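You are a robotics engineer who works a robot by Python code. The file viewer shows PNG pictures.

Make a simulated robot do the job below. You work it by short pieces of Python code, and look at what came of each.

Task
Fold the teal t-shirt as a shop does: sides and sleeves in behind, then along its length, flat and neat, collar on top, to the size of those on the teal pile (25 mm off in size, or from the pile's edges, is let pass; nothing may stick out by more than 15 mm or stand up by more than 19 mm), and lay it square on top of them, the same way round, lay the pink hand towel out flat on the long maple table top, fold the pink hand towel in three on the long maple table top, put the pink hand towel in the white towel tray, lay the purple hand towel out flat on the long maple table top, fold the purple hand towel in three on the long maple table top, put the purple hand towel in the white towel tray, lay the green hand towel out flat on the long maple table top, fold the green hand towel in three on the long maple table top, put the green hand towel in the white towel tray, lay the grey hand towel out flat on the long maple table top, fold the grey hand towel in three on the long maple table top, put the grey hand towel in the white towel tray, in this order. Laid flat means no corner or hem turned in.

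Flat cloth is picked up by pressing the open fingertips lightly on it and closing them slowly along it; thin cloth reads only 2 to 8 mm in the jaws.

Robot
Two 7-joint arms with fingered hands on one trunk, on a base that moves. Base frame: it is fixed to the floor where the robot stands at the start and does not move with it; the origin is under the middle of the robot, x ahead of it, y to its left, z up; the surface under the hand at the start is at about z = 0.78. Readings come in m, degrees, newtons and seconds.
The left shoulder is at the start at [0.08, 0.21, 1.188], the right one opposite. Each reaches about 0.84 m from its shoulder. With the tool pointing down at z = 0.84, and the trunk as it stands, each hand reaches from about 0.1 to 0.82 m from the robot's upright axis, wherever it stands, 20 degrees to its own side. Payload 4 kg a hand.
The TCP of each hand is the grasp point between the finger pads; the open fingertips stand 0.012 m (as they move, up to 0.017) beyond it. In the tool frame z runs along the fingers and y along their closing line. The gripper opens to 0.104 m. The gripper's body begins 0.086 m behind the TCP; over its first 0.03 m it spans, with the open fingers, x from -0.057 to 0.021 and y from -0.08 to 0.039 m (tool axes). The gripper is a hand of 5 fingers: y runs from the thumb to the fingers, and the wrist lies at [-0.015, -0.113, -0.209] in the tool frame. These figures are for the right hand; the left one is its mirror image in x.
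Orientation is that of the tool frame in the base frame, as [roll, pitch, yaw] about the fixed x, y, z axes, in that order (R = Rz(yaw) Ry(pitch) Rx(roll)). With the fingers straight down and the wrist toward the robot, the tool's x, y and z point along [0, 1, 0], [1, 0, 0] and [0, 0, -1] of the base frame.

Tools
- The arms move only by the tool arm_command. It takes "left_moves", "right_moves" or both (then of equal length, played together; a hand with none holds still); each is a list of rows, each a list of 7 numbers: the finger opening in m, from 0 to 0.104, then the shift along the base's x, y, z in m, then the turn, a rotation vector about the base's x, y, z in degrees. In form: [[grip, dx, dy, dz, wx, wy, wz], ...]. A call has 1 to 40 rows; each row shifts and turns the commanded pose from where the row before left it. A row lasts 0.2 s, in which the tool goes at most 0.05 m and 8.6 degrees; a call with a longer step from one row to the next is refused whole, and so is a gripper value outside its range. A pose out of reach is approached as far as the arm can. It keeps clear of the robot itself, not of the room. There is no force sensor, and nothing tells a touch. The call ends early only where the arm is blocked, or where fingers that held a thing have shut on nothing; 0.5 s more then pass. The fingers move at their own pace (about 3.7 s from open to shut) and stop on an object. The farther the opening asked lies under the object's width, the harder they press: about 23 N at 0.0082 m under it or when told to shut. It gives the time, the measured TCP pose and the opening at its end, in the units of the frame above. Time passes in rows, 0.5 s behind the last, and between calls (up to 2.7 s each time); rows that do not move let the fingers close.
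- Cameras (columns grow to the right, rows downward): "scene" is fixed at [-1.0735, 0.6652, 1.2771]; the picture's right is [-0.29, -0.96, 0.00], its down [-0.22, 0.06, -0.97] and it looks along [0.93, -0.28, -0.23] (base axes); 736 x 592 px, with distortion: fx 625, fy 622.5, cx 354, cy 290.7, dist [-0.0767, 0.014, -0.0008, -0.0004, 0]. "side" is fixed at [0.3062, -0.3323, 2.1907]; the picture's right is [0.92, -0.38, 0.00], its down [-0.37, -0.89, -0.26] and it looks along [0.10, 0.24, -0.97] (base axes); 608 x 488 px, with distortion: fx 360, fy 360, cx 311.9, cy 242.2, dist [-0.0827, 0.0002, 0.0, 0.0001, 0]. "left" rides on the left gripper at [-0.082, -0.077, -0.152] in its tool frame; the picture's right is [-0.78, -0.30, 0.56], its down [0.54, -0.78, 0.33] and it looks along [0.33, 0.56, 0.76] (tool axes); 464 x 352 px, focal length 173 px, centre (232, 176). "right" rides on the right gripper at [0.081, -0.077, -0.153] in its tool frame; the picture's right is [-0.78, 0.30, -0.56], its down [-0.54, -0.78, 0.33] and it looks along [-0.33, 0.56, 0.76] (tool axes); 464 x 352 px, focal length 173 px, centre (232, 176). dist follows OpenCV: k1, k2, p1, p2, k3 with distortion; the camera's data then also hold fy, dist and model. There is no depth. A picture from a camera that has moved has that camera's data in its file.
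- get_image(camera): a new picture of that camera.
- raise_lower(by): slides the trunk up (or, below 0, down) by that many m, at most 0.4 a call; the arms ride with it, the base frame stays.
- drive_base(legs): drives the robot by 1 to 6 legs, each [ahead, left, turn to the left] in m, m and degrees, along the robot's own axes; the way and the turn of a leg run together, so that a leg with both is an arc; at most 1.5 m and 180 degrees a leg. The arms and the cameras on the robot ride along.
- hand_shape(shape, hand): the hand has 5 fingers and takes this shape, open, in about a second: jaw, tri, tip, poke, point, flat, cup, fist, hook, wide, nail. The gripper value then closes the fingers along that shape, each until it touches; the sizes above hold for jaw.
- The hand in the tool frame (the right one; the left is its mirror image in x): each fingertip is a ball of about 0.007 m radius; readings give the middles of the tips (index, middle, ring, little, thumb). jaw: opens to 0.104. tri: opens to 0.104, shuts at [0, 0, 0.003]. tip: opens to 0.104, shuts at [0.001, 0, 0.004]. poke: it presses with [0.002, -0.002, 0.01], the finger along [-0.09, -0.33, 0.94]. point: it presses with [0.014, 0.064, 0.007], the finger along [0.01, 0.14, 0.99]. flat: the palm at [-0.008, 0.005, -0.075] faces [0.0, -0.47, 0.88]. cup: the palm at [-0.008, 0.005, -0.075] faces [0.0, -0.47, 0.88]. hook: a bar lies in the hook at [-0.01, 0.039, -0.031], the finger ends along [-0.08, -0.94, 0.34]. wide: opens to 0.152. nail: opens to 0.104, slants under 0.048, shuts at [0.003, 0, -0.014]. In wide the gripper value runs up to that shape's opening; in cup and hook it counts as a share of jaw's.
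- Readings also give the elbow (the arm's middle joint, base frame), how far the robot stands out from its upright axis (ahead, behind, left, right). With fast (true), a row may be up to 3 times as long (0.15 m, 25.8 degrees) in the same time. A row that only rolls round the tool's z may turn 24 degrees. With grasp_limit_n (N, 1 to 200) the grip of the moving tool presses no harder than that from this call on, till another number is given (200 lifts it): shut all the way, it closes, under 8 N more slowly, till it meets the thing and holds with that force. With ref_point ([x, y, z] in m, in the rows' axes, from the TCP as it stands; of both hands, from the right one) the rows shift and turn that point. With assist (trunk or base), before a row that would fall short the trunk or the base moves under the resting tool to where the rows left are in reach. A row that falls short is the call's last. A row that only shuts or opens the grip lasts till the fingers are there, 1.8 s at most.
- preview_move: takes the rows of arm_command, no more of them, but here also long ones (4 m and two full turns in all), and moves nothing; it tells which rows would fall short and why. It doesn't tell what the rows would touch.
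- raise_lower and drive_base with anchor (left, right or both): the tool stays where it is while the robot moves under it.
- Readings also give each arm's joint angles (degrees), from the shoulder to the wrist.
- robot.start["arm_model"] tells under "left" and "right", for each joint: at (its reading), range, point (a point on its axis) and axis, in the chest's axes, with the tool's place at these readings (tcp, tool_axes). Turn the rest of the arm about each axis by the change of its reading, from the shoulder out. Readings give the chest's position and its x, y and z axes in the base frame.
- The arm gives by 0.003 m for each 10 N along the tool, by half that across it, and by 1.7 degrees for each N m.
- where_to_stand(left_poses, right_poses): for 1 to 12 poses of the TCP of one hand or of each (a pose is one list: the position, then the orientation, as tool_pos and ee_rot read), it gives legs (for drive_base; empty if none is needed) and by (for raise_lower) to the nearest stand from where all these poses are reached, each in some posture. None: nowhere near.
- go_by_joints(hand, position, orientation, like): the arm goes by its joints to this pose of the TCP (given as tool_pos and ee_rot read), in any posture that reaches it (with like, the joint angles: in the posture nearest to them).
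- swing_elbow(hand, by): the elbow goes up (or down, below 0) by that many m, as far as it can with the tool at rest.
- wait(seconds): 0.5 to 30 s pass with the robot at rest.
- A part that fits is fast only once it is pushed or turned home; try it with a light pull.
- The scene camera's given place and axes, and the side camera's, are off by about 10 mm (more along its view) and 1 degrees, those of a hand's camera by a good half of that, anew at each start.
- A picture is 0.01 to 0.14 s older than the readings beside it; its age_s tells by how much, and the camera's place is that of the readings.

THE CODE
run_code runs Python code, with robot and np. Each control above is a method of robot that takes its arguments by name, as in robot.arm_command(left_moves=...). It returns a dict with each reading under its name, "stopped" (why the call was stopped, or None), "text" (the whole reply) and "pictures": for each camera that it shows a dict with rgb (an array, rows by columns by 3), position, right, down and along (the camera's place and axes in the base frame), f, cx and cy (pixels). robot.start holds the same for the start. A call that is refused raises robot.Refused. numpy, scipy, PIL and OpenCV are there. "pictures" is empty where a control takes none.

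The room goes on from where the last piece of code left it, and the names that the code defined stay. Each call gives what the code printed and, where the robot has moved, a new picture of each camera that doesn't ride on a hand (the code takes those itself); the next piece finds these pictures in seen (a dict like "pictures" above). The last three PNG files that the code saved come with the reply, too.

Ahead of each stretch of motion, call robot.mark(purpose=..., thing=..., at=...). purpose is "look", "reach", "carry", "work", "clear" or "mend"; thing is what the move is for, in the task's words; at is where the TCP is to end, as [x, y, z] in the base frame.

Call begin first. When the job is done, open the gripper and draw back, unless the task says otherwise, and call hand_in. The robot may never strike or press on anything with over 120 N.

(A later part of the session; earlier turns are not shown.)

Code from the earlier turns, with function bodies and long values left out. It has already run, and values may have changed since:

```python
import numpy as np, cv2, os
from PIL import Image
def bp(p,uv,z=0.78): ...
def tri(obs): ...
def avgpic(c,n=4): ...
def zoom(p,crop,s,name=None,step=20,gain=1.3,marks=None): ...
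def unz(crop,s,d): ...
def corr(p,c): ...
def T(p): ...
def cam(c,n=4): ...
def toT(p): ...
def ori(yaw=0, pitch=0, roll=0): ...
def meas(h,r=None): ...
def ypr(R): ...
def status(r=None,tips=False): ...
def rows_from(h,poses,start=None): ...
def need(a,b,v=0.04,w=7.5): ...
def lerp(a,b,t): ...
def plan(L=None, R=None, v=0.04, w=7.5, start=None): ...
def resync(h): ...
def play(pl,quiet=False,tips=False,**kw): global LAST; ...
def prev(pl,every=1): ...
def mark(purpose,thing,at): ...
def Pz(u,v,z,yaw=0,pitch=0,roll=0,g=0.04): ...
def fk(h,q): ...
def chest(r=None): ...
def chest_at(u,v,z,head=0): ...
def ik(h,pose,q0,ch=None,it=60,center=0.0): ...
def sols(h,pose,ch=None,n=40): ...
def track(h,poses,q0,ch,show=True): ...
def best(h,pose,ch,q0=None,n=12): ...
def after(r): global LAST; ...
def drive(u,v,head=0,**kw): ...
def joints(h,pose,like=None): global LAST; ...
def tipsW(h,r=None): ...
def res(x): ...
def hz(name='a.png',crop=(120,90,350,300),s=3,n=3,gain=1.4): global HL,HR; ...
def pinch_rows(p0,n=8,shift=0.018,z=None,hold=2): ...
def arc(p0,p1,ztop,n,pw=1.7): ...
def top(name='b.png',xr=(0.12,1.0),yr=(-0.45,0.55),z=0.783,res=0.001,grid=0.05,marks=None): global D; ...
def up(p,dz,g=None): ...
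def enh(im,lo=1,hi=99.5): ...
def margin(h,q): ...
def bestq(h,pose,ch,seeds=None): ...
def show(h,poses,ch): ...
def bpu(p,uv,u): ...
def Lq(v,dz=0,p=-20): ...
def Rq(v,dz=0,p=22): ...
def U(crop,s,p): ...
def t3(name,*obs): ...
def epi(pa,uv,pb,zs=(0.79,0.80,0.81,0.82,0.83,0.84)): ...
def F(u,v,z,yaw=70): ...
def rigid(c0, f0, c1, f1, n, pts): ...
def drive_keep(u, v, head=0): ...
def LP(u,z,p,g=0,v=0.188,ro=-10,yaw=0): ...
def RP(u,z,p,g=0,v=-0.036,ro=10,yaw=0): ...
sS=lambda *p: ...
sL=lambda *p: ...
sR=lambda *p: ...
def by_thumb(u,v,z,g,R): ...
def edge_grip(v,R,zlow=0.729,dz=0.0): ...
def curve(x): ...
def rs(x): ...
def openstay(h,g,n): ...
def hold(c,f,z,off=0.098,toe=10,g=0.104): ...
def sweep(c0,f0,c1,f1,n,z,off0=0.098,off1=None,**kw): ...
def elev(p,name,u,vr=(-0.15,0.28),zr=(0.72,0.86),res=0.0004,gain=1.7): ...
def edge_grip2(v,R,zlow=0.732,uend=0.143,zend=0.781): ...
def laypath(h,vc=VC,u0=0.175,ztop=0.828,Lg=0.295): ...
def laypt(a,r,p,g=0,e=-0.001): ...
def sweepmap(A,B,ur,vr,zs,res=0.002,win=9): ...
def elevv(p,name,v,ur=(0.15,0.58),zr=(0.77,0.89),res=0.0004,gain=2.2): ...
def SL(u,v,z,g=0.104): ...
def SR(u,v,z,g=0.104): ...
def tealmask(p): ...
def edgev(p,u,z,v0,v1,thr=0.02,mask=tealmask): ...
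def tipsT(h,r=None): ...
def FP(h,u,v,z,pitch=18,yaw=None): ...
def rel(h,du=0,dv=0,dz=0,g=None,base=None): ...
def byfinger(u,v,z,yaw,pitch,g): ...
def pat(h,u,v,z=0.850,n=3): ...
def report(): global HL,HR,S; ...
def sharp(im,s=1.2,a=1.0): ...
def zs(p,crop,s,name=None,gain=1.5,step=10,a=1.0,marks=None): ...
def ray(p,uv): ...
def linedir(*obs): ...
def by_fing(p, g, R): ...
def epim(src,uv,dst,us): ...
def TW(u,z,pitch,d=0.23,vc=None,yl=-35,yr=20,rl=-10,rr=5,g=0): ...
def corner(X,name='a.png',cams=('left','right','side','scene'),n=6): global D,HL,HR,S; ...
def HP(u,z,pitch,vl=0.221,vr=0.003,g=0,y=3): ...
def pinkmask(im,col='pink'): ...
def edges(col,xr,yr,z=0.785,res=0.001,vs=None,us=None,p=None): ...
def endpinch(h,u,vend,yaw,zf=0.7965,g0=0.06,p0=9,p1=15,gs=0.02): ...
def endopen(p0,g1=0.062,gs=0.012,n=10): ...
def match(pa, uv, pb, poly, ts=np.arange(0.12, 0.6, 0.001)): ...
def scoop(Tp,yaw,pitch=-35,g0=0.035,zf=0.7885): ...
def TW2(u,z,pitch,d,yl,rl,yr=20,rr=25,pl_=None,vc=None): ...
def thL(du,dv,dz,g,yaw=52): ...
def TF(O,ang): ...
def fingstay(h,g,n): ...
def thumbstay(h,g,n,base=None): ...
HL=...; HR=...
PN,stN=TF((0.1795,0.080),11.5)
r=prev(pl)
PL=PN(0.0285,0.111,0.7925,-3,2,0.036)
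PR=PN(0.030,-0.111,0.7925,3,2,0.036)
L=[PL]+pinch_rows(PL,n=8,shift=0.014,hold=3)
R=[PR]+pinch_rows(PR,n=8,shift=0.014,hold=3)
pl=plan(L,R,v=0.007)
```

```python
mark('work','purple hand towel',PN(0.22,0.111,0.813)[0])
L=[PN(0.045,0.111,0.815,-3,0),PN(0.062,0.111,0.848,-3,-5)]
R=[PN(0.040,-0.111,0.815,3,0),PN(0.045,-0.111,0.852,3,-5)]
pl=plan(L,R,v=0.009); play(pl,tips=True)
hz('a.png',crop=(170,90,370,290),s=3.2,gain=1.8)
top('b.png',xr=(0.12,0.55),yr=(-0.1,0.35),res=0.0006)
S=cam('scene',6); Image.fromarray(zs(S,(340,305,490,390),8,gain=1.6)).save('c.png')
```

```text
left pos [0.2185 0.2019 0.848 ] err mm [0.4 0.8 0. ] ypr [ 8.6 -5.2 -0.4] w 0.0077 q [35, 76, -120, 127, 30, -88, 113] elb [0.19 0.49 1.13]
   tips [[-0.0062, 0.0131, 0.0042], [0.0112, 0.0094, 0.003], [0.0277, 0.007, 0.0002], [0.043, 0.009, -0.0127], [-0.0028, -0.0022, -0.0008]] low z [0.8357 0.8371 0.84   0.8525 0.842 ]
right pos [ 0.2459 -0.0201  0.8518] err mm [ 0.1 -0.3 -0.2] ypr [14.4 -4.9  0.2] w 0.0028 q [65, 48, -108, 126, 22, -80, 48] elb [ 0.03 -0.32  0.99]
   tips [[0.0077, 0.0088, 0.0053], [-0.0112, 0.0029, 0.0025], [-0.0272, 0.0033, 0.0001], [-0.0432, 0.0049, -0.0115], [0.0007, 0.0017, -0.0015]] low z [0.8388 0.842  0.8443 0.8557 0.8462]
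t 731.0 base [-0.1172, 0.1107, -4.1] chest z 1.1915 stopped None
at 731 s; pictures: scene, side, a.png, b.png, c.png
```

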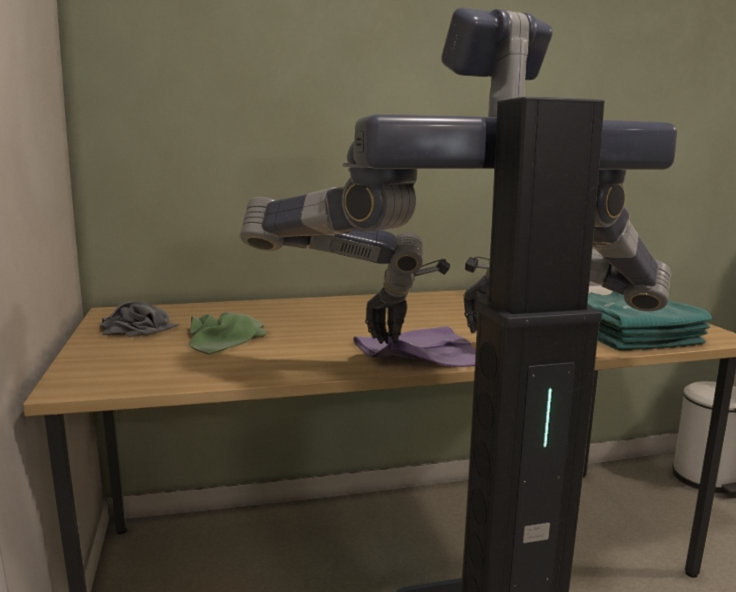

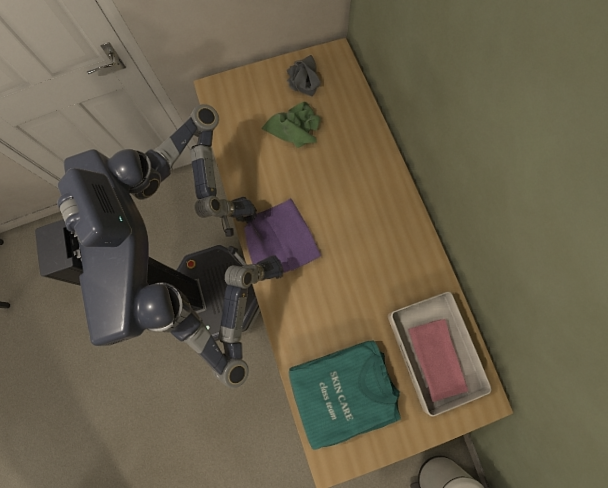

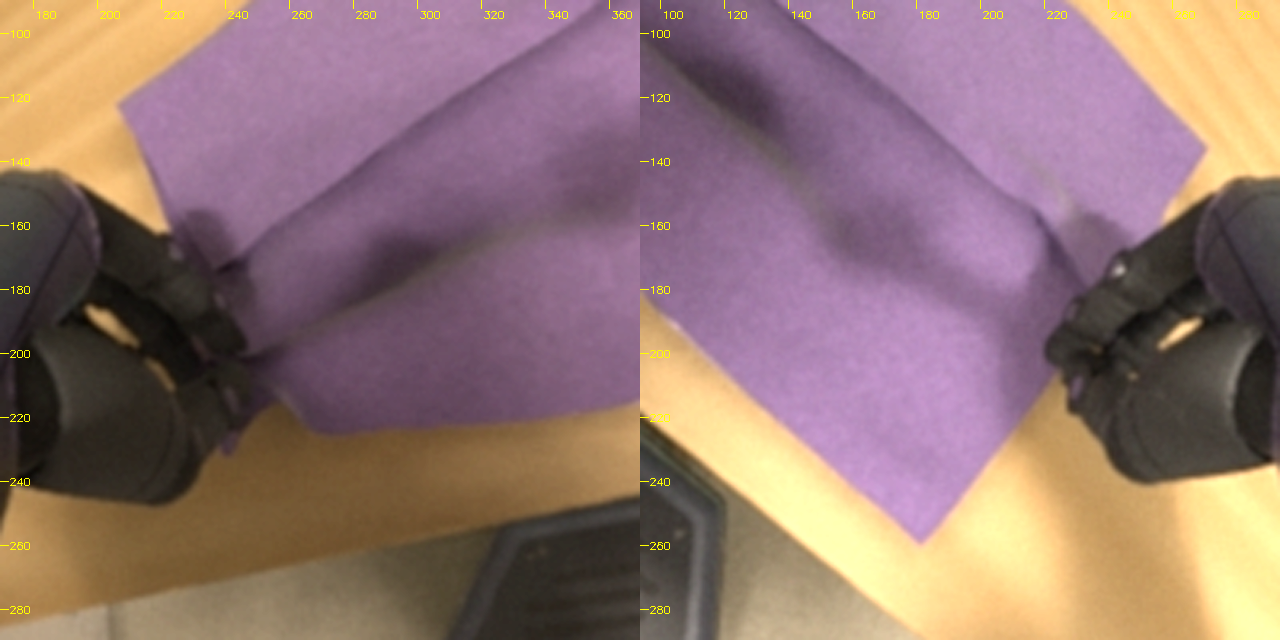

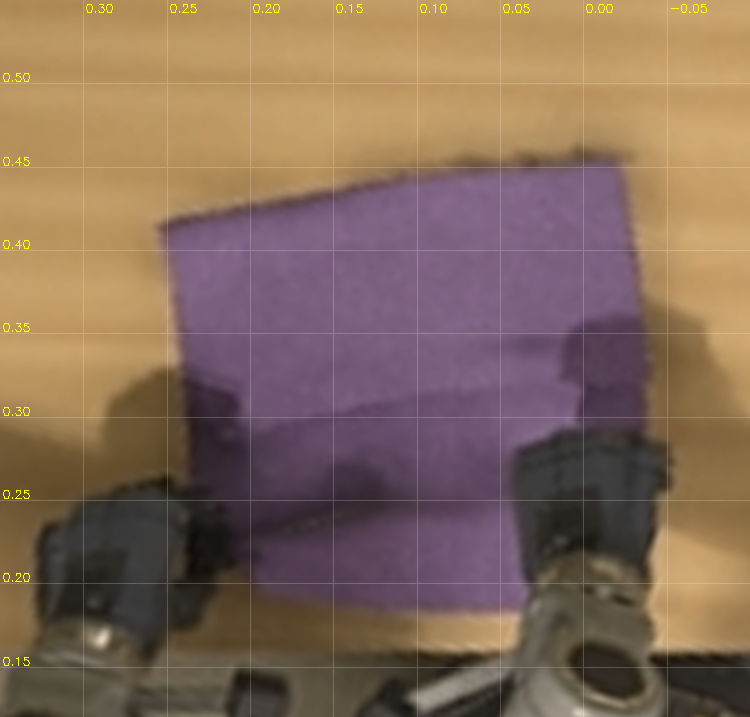

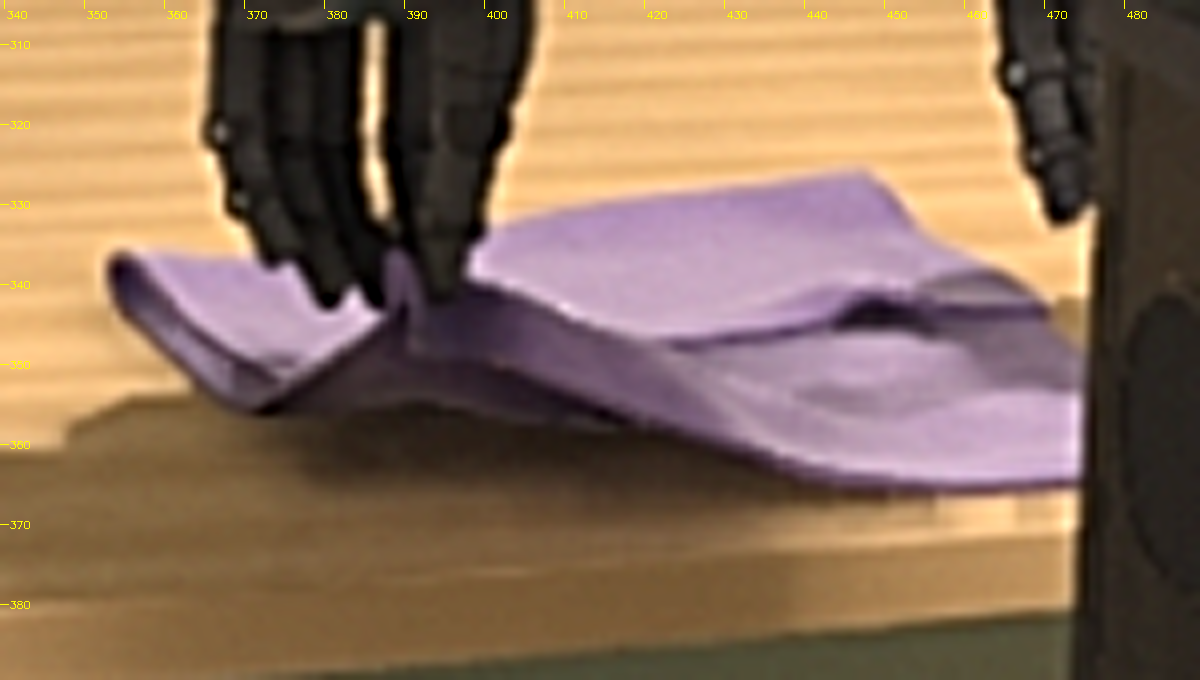

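```python
for uv in[(181.5,260),(165,245),(140,223),(110,196),(200,236),(222,208)]:
    print(uv,np.round(T(bp(HR,uv,0.779))[0],4))
print(np.round(T(bp(HR,(150,268),0.773))[0],4))
```

```text
(181.5, 260) [ 0.182  -0.0354  0.779 ]
(165, 245) [ 0.1827 -0.0069  0.779 ]
(140, 223) [0.1832 0.033  0.779 ]
(110, 196) [0.1841 0.0777 0.779 ]
(200, 236) [ 0.2182 -0.0359  0.779 ]
(222, 208) [ 0.2706 -0.0371  0.779 ]
[ 0.1553 -0.0125  0.773 ]
at 731 s; pictures: none, as the robot has not moved
```

```python
mark('mend','purple hand towel',(0.225,-0.007,0.7922))
PR=Pz(0.2175,-0.007,0.7922,yaw=4,pitch=3,g=0.045)
R=[Pz(0.226,-0.01,0.825,yaw=7,pitch=1,g=0.045),Pz(0.2175,-0.007,0.803,yaw=4,pitch=3,g=0.045),PR]+pinch_rows(PR,n=9,shift=0.008,hold=3)
pl=plan(None,R,v=[0.004,0.008,0.006]+[0.01]*12); r=prev(pl)
if 'every row' in r['text']:
    play(pl,tips=True)
    hz('a.png',crop=(180,150,320,290),s=4.5,gain=2.0)
    top('b.png',xr=(0.12,0.55),yr=(-0.1,0.35),res=0.0006)
```

```text
26 rows, every 1 : every row is in reach
right fingertips at the last pose, as now bent (base frame): [[0.234, -0.014, 0.788], [0.228, -0.032, 0.79], [0.228, -0.049, 0.792], [0.229, -0.064, 0.805], [0.227, -0.021, 0.794]]
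left pos [0.2184 0.202  0.848 ] err mm [0.3 0.9 0. ] ypr [ 8.6 -5.2 -0.4] w 0.0077 q [35, 76, -120, 127, 30, -88, 113] elb [0.19 0.49 1.13]
   tips [[-0.0062, 0.0131, 0.0042], [0.0112, 0.0094, 0.003], [0.0277, 0.007, 0.0002], [0.043, 0.009, -0.0127], [-0.0028, -0.0022, -0.0008]] low z [0.8357 0.8371 0.84   0.8525 0.842 ]
right pos [ 0.2259 -0.0077  0.7934] err mm [ 0.5 -1.2  1.2] ypr [3.9 3.2 0. ] w 0.0098 q [74, 41, -134, 122, -9, -74, 69] elb [-0.   -0.31  0.97]
   tips [[0.0084, 0.0132, 0.0046], [-0.0113, 0.0132, 0.0031], [-0.0276, 0.0076, -0.0003], [-0.0437, 0.0095, -0.0124], [0.0024, -0.0031, 0.0]] low z [0.7825 0.784  0.7871 0.7993 0.7862]
t 737.3 base [-0.1172, 0.1107, -4.1] chest z 1.1916 stopped None
at 737 s; pictures: scene, side, a.png, b.png
```

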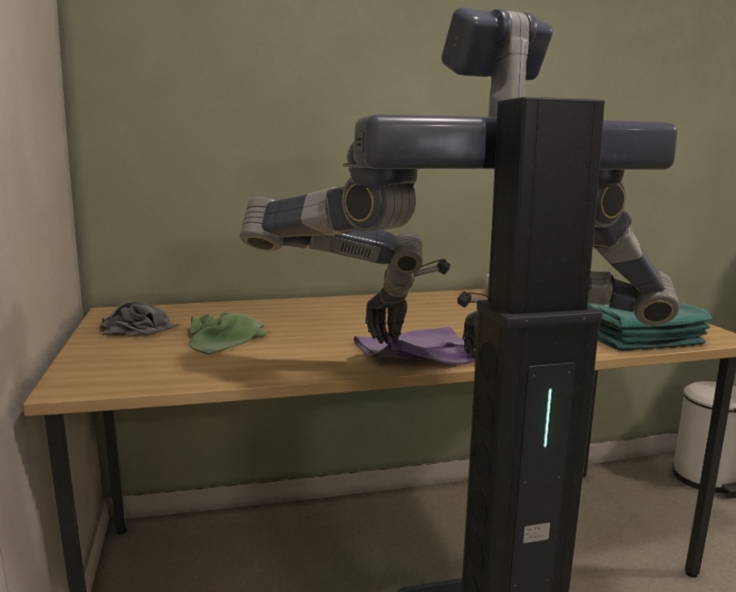

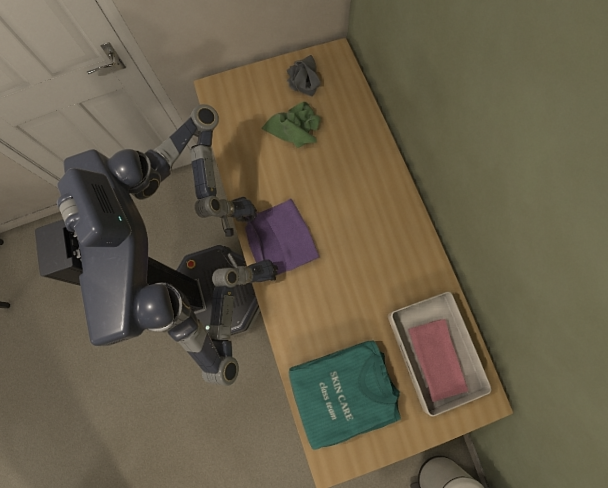

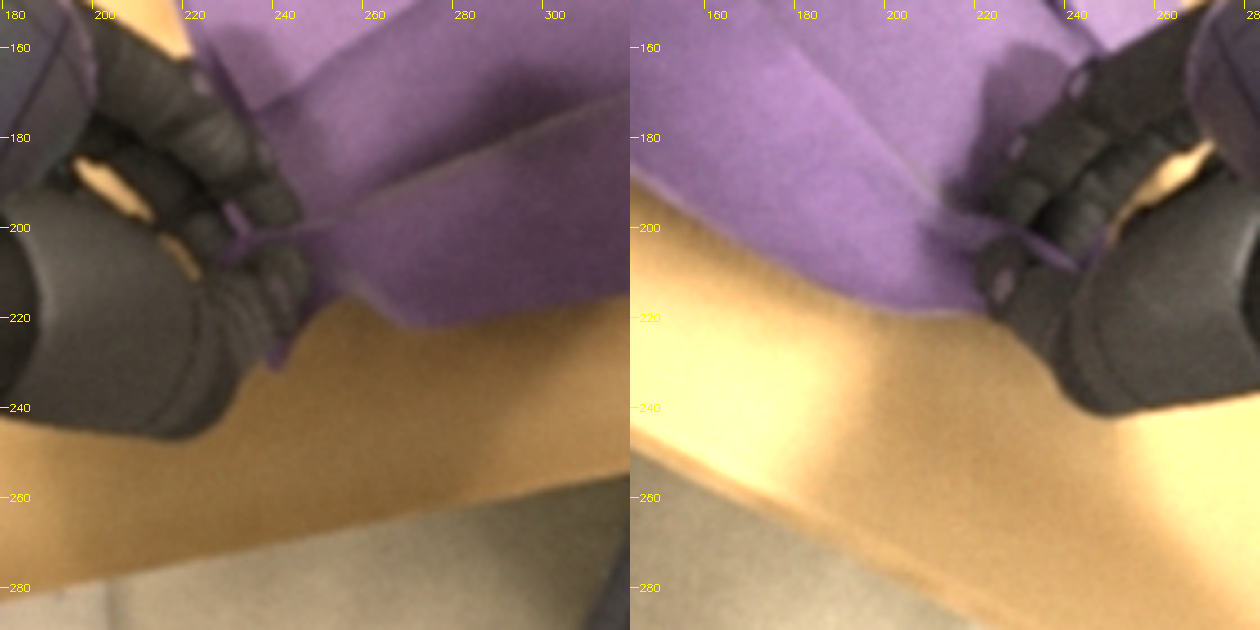

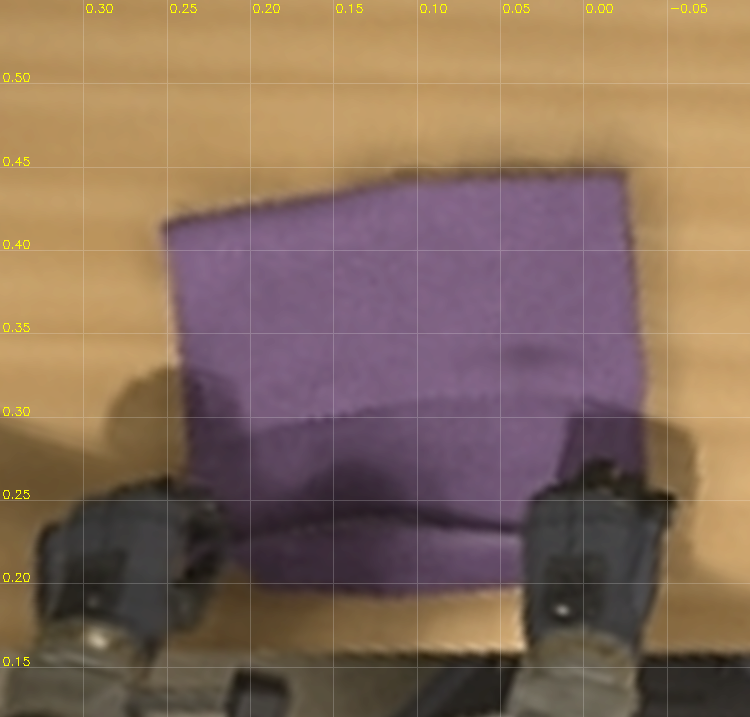

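```python
PG,stG=TF((0.431,0.1135),6.0)
mark('work','purple hand towel',PG(-0.05,0.111,0.813)[0])
L=[];R=[]
for sl,sr,zl,zr,pt,tr in[(-0.2025,-0.213,0.848,0.822,-3,-0.101),(-0.193,-0.195,0.853,0.85,-6,-0.104),(-0.165,-0.167,0.863,0.861,-11,-0.106),(-0.132,-0.135,0.866,0.864,-17,-0.107),(-0.097,-0.10,0.858,0.856,-23,-0.108),(-0.067,-0.071,0.838,0.837,-28,-0.108),(-0.050,-0.054,0.814,0.814,-30,-0.108)]:
    L.append(PG(sl,0.111,zl,-2,pt)); R.append(PG(sr,tr,zr,2,pt))
pl=plan(L,R,v=0.012); r=prev(pl)
if 'every row' in r['text']:
    play(pl,tips=True)
    hz('a.png',crop=(170,110,380,320),s=3,gain=1.8)
    top('b.png',xr=(0.12,0.55),yr=(-0.1,0.35),res=0.0006)
    S=cam('scene',6); Image.fromarray(zs(S,(340,305,490,390),8,gain=1.6)).save('c.png')
```

```text
22 rows, every 1 : every row is in reach
left fingertips at the last pose, as now bent (base frame): [[0.393, 0.19, 0.804], [0.39, 0.207, 0.806], [0.39, 0.224, 0.81], [0.396, 0.239, 0.82], [0.383, 0.193, 0.816]]
right fingertips at the last pose, as now bent (base frame): [[0.397, -0.016, 0.804], [0.399, -0.035, 0.805], [0.397, -0.052, 0.81], [0.406, -0.066, 0.819], [0.385, -0.022, 0.815]]
left pos [0.3703 0.2199 0.813 ] err mm [ 0.6  1.3 -1. ] ypr [  4.1 -30.2  -0. ] w 0.0046 q [30, 79, -105, 78, 76, -69, 57] elb [0.21 0.47 1.14]
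   tips [[-0.0062, 0.0131, 0.0042], [0.0124, 0.0075, 0.0022], [0.0278, 0.0048, -0.0001], [0.043, 0.0066, -0.0123], [-0.003, -0.0019, -0.0002]] low z [0.7958 0.8003 0.8037 0.8133 0.8071]
right pos [ 0.3896 -0.      0.8133] err mm [ 1.  -0.4 -0.7] ypr [  8.2 -29.9   0.2] w 0.0053 q [22, 56, -70, 70, 47, -88, 32] elb [ 0.18 -0.22  1.02]
   tips [[0.0054, 0.0128, 0.0047], [-0.0101, 0.0096, 0.0044], [-0.0284, 0.0048, -0.0003], [-0.0418, 0.0066, -0.0119], [0.0037, -0.0045, 0.001]] low z [0.7959 0.7977 0.8041 0.8132 0.8077]
t 742.2 base [-0.1172, 0.1107, -4.1] chest z 1.1917 stopped None
at 742 s; pictures: scene, side, a.png, b.png, c.png
```

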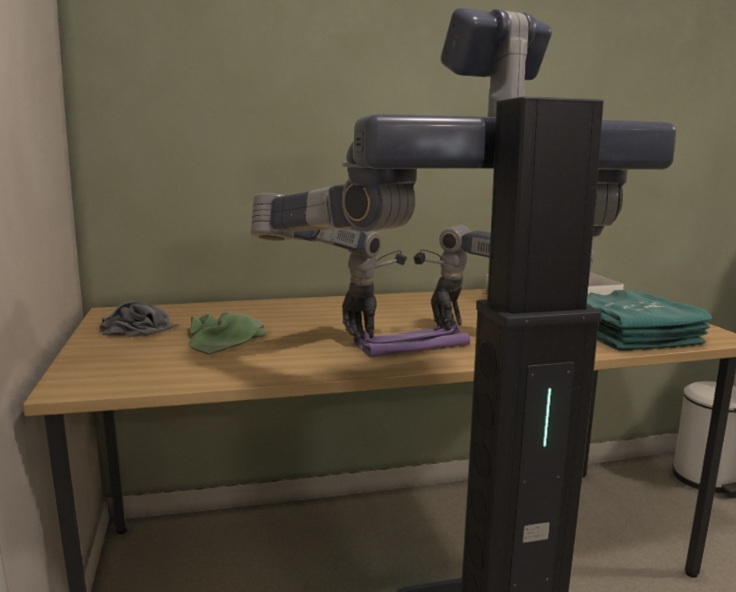

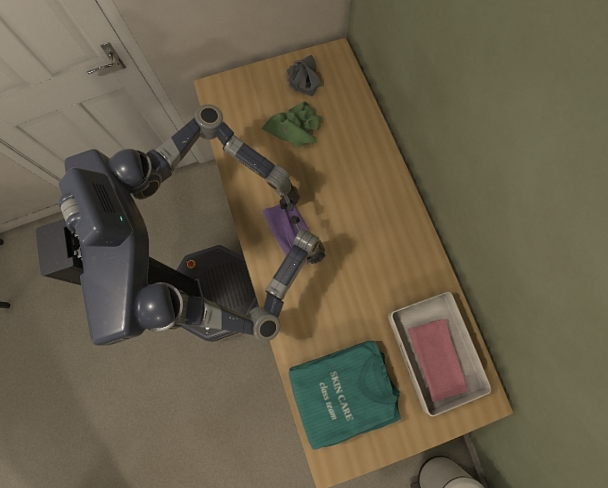

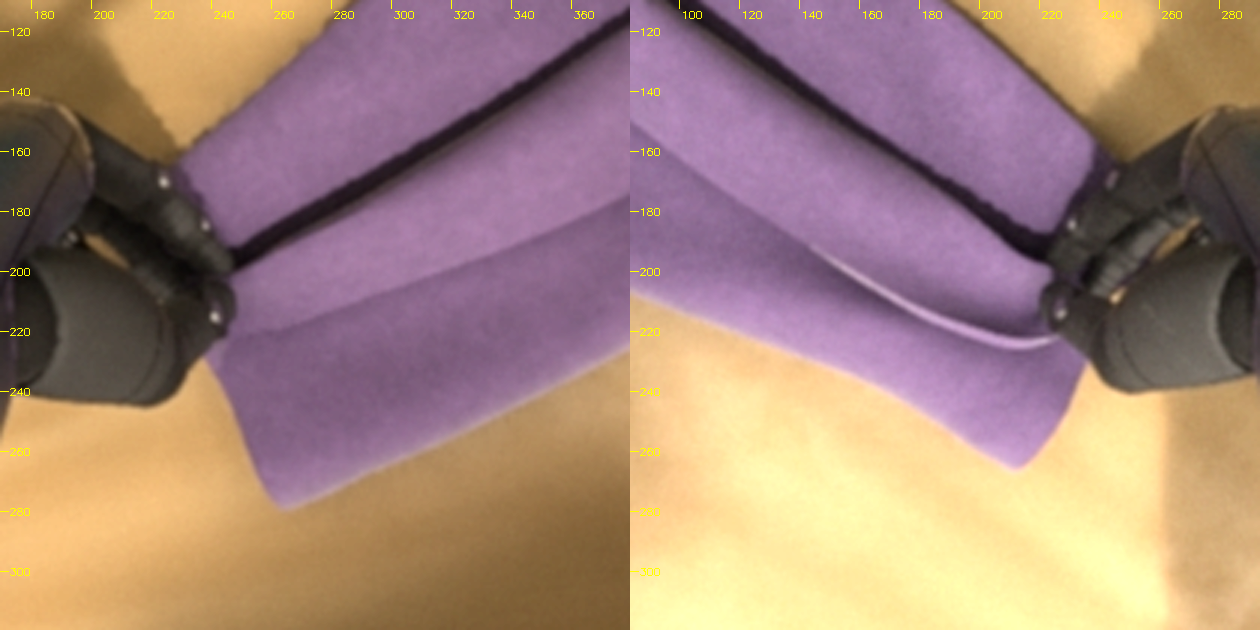

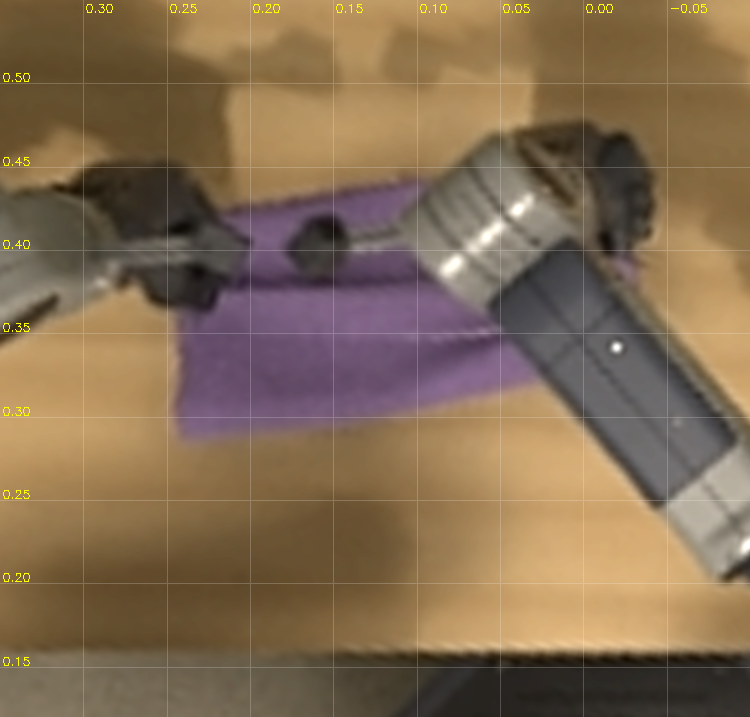

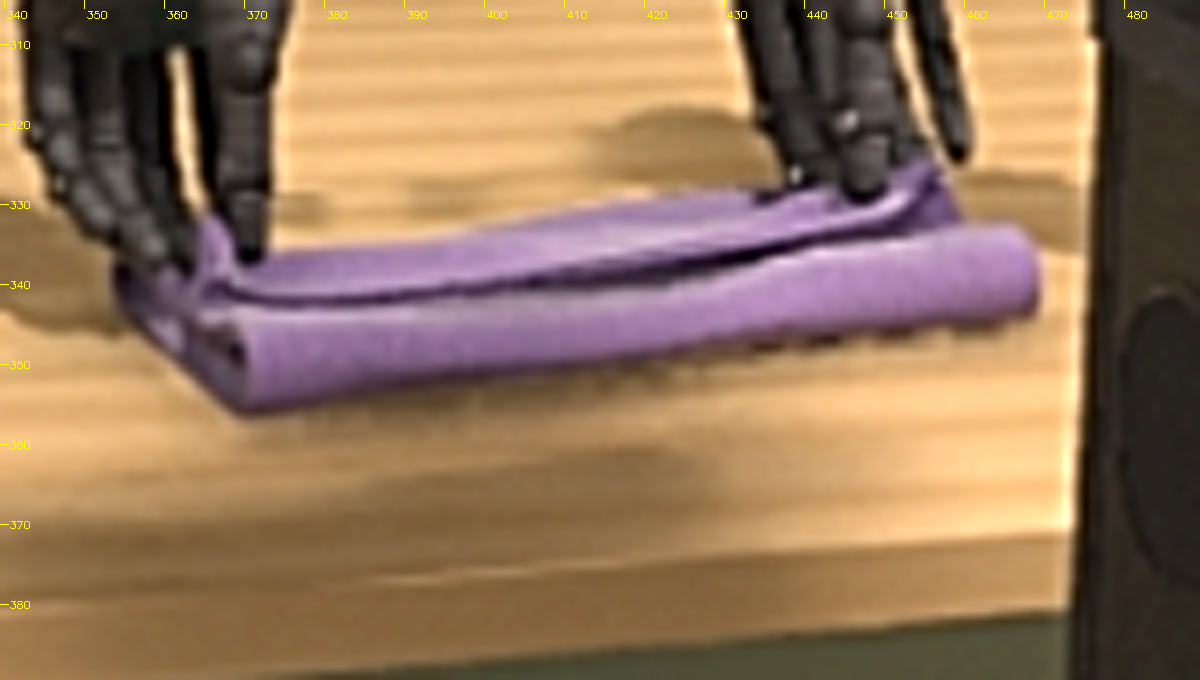

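```python
for p,pts in[(HL,[(265,280),(320,254),(379,226),(229,164),(260,136),(260,220),(300,208),(379,174)]),(HR,[(213,266),(160,238),(100,213),(241,160),(200,120),(213,224),(180,213),(143,192)])]:
    for uv in pts: print(uv,[np.round(stG(T(bp(p,uv,z))[0]),3).tolist() for z in(0.785,0.80)])
t3('nearR',(HR,(213,266)),(S,(468.5,338)))
```

```text
(265, 280) [[-0.14, 0.146], [-0.132, 0.138]]
(320, 254) [[-0.137, 0.074], [-0.13, 0.071]]
(379, 226) [[-0.135, 0.012], [-0.128, 0.014]]
(229, 164) [[-0.001, 0.102], [-0.003, 0.097]]
(260, 136) [[0.003, 0.053], [0.0, 0.052]]
(260, 220) [[-0.076, 0.109], [-0.073, 0.103]]
(300, 208) [[-0.086, 0.063], [-0.082, 0.061]]
(379, 174) [[-0.093, -0.014], [-0.089, -0.01]]
(213, 266) [[-0.128, -0.148], [-0.122, -0.139]]
(160, 238) [[-0.127, -0.071], [-0.121, -0.067]]
(100, 213) [[-0.131, -0.006], [-0.125, -0.008]]
(241, 160) [[0.002, -0.097], [-0.001, -0.092]]
(200, 120) [[0.008, -0.029], [0.004, -0.029]]
(213, 224) [[-0.083, -0.115], [-0.08, -0.108]]
(180, 213) [[-0.092, -0.073], [-0.088, -0.069]]
(143, 192) [[-0.092, -0.027], [-0.089, -0.027]]
nearR [ 0.325 -0.034  0.799] [[-1.8, -2.6], [1.2, -0.8]]
at 742 s; pictures: none, as the robot has not moved
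```

```python
mark('work','purple hand towel',PG(-0.07,0.1,0.83)[0])
def TH_(P,s,t,z,g,yaw,pitch):
    p,R,_=P(s,t,z,yaw,pitch); return by_thumb(p[0],p[1],z,g,R)
L=[PG(-0.052,0.111,0.814,-2,-30)];R=[PG(-0.063,-0.108,0.814,2,-30)]
L+=[(L[0][0]-L[0][1][:,1]*0.012,L[0][1],0.03)];R+=[(R[0][0]-R[0][1][:,1]*0.012,R[0][1],0.03)]
L+=[TH_(PG,-0.098,0.108,0.836,0.055,-2,-12),TH_(PG,-0.106,0.104,0.822,0.06,-2,12)]
R+=[TH_(PG,-0.105,-0.105,0.838,0.055,2,-12),TH_(PG,-0.113,-0.102,0.826,0.06,2,12)]
pl=plan(L,R,v=[0.006,0.003,0.008,0.01]); r=prev(pl)
if 'every row' in r['text']:
    play(pl,tips=True)
    hz('a.png',crop=(170,110,380,320),s=3,gain=1.8)
    top('b.png',xr=(0.12,0.55),yr=(-0.1,0.35),res=0.0006)
    S=cam('scene',6); Image.fromarray(zs(S,(340,305,490,390),8,gain=1.6)).save('c.png')
```

```text
13 rows, every 1 : every row is in reach
left fingertips at the last pose, as now bent (base frame): [[0.377, 0.181, 0.831], [0.371, 0.199, 0.831], [0.368, 0.215, 0.833], [0.368, 0.23, 0.845], [0.361, 0.184, 0.832]]
right fingertips at the last pose, as now bent (base frame): [[0.378, -0.011, 0.835], [0.376, -0.028, 0.834], [0.371, -0.046, 0.837], [0.372, -0.06, 0.85], [0.361, -0.016, 0.834]]
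left pos [0.3504 0.2093 0.8322] err mm [ 0.2  1.  -0.4] ypr [ 4.1 12.  -0.2] w 0.0592 q [36, 75, -123, 110, 11, -74, 108] elb [0.19 0.49 1.12]
   tips [[-0.0064, 0.0362, 0.0035], [0.0112, 0.0372, 0.0042], [0.0272, 0.0371, 0.0001], [0.0423, 0.0391, -0.0121], [0.0005, -0.0365, 0.0033]] low z [0.8293 0.8288 0.8327 0.845  0.8144]
right pos [0.3651 0.0048 0.836 ] err mm [ 0.6 -0.4 -0.6] ypr [ 8.1 12.4 -0.1] w 0.0595 q [56, 35, -99, 108, 0, -64, 48] elb [ 0.04 -0.27  0.95]
   tips [[0.0063, 0.0376, 0.0041], [-0.011, 0.0369, 0.0039], [-0.0268, 0.0371, -0.0004], [-0.0438, 0.0403, -0.0116], [-0.0002, -0.0382, 0.002]] low z [0.8331 0.8331 0.8374 0.8491 0.8188]
t 745.2 base [-0.1172, 0.1107, -4.1] chest z 1.1913 stopped None
at 745 s; pictures: scene, side, a.png, b.png, c.png
```

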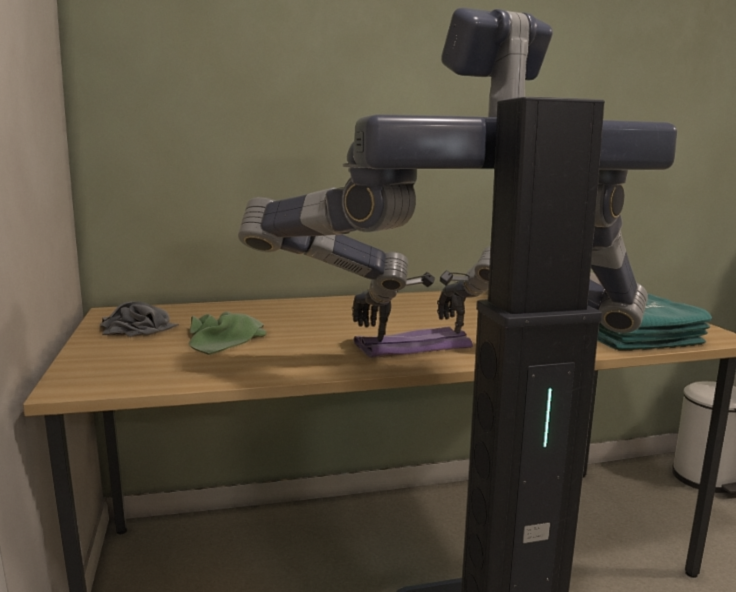

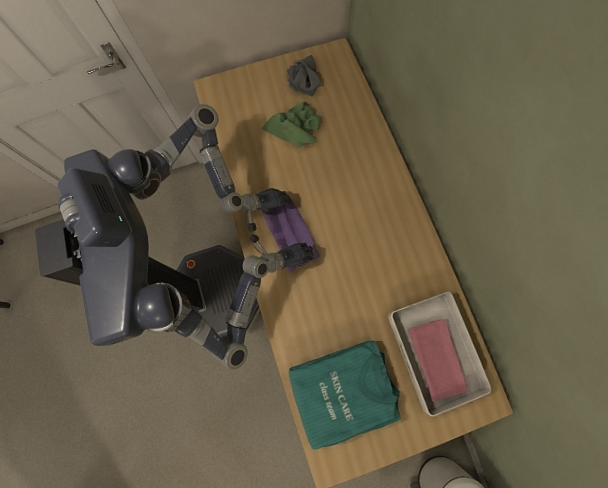

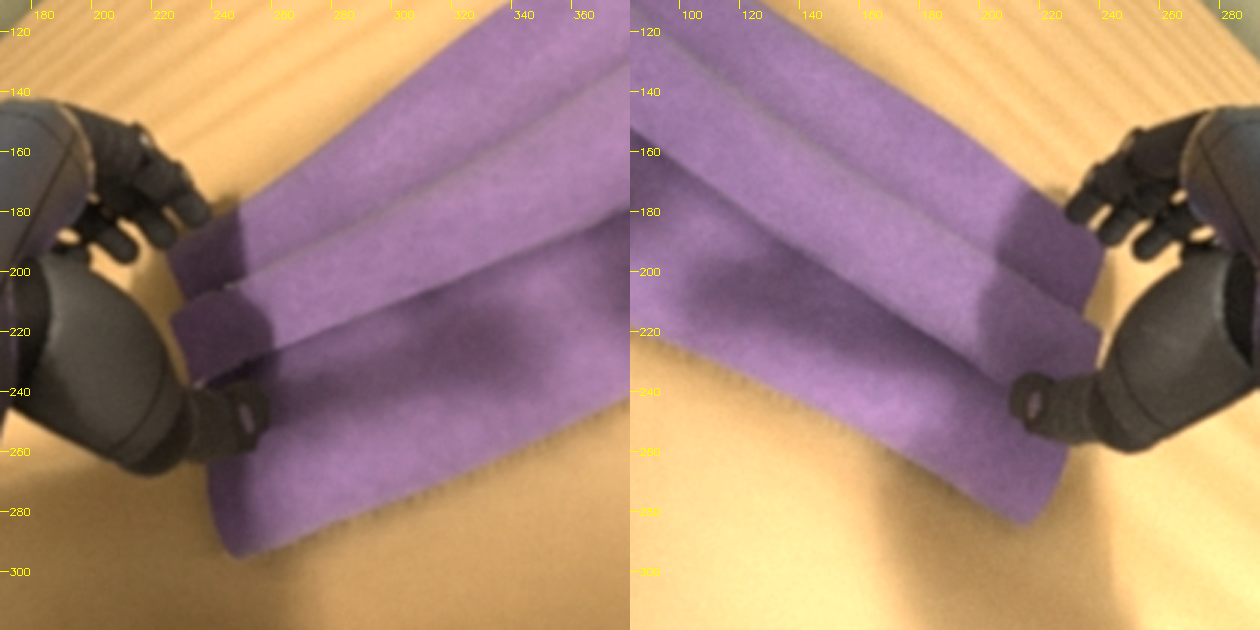

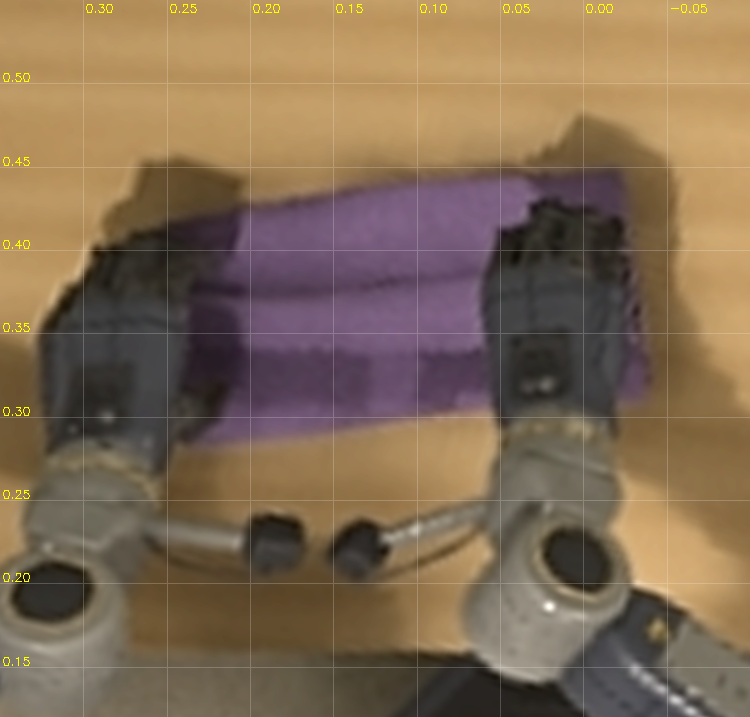

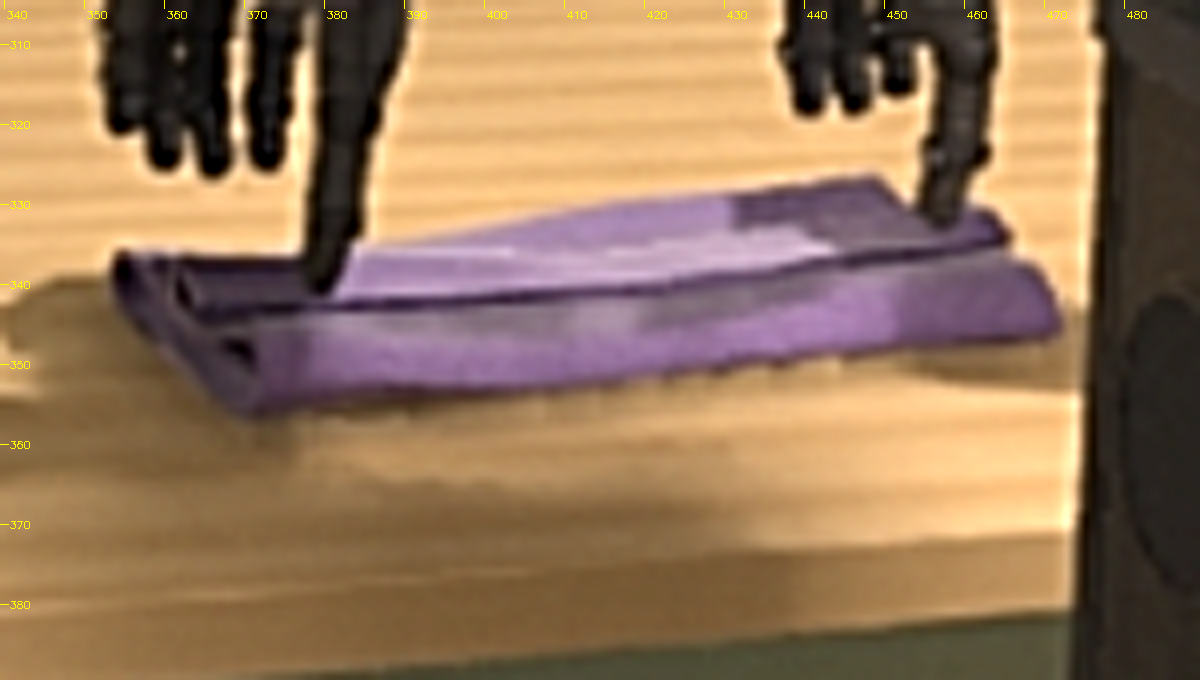

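```python
print([np.round(stG(T(bp(p,uv,0.80))[0]),3) for p,uv in[(HL,(262,225)),(HL,(262,198)),(HR,(205,234)),(HR,(215,205))]])
L=[TH_(PG,s,0.104,z,0.06,-2,14) for s,z in[(-0.101,0.8055),(-0.083,0.803),(-0.065,0.805),(-0.045,0.812),(-0.02,0.816),(-0.005,0.822)]]
R=[TH_(PG,s,-0.102,z,0.06,2,14) for s,z in[(-0.111,0.807),(-0.092,0.804),(-0.073,0.806),(-0.052,0.813),(-0.025,0.817),(-0.008,0.823)]]
pl=plan(L,R,v=[0.007,0.006,0.006,0.007,0.008,0.008]); r=prev(pl)
if 'every row' in r['text']:
    play(pl,tips=True)
    hz('a.png',crop=(170,130,390,350),s=3,gain=1.8)
    top('b.png',xr=(0.12,0.55),yr=(-0.1,0.35),res=0.0006)
    S=cam('scene',6); Image.fromarray(zs(S,(340,305,490,390),8,gain=1.6)).save('c.png')
```

```text
[array([-0.082,  0.097]), array([-0.051,  0.085]), array([-0.101, -0.098]), array([-0.06 , -0.098])]
22 rows, every 1 : every row is in reach
left fingertips at the last pose, as now bent (base frame): [[0.501, 0.185, 0.838], [0.501, 0.202, 0.838], [0.5, 0.219, 0.842], [0.498, 0.235, 0.854], [0.428, 0.191, 0.822]]
right fingertips at the last pose, as now bent (base frame): [[0.505, -0.005, 0.84], [0.506, -0.022, 0.84], [0.506, -0.038, 0.844], [0.507, -0.054, 0.856], [0.432, -0.018, 0.822]]
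left pos [0.4504 0.2205 0.8331] err mm [ 0.1  1.6 -0.8] ypr [ 4.1 13.6 -0.3] w 0.0595 q [32, 79, -118, 93, 18, -60, 101] elb [0.2  0.48 1.14]
   tips [[-0.0064, 0.0362, 0.0035], [0.0112, 0.0372, 0.0042], [0.0272, 0.0371, 0.0001], [0.0423, 0.0391, -0.0121], [-0.0001, -0.0378, 0.0025]] low z [0.8312 0.8307 0.8346 0.8468 0.8148]
right pos [0.4685 0.0157 0.8341] err mm [ 0.  -0.4 -0.8] ypr [ 8.2 13.8 -0.2] w 0.0598 q [35, 45, -82, 88, 8, -56, 49] elb [ 0.12 -0.25  0.98]
   tips [[0.0063, 0.0376, 0.0041], [-0.011, 0.0369, 0.0039], [-0.0268, 0.0371, -0.0004], [-0.0438, 0.0403, -0.0116], [-0.0002, -0.0382, 0.002]] low z [0.8321 0.8322 0.8364 0.8481 0.816 ]
t 750.1 base [-0.1172, 0.1107, -4.1] chest z 1.1906 stopped None
at 750 s; pictures: scene, side, a.png, b.png, c.png
```

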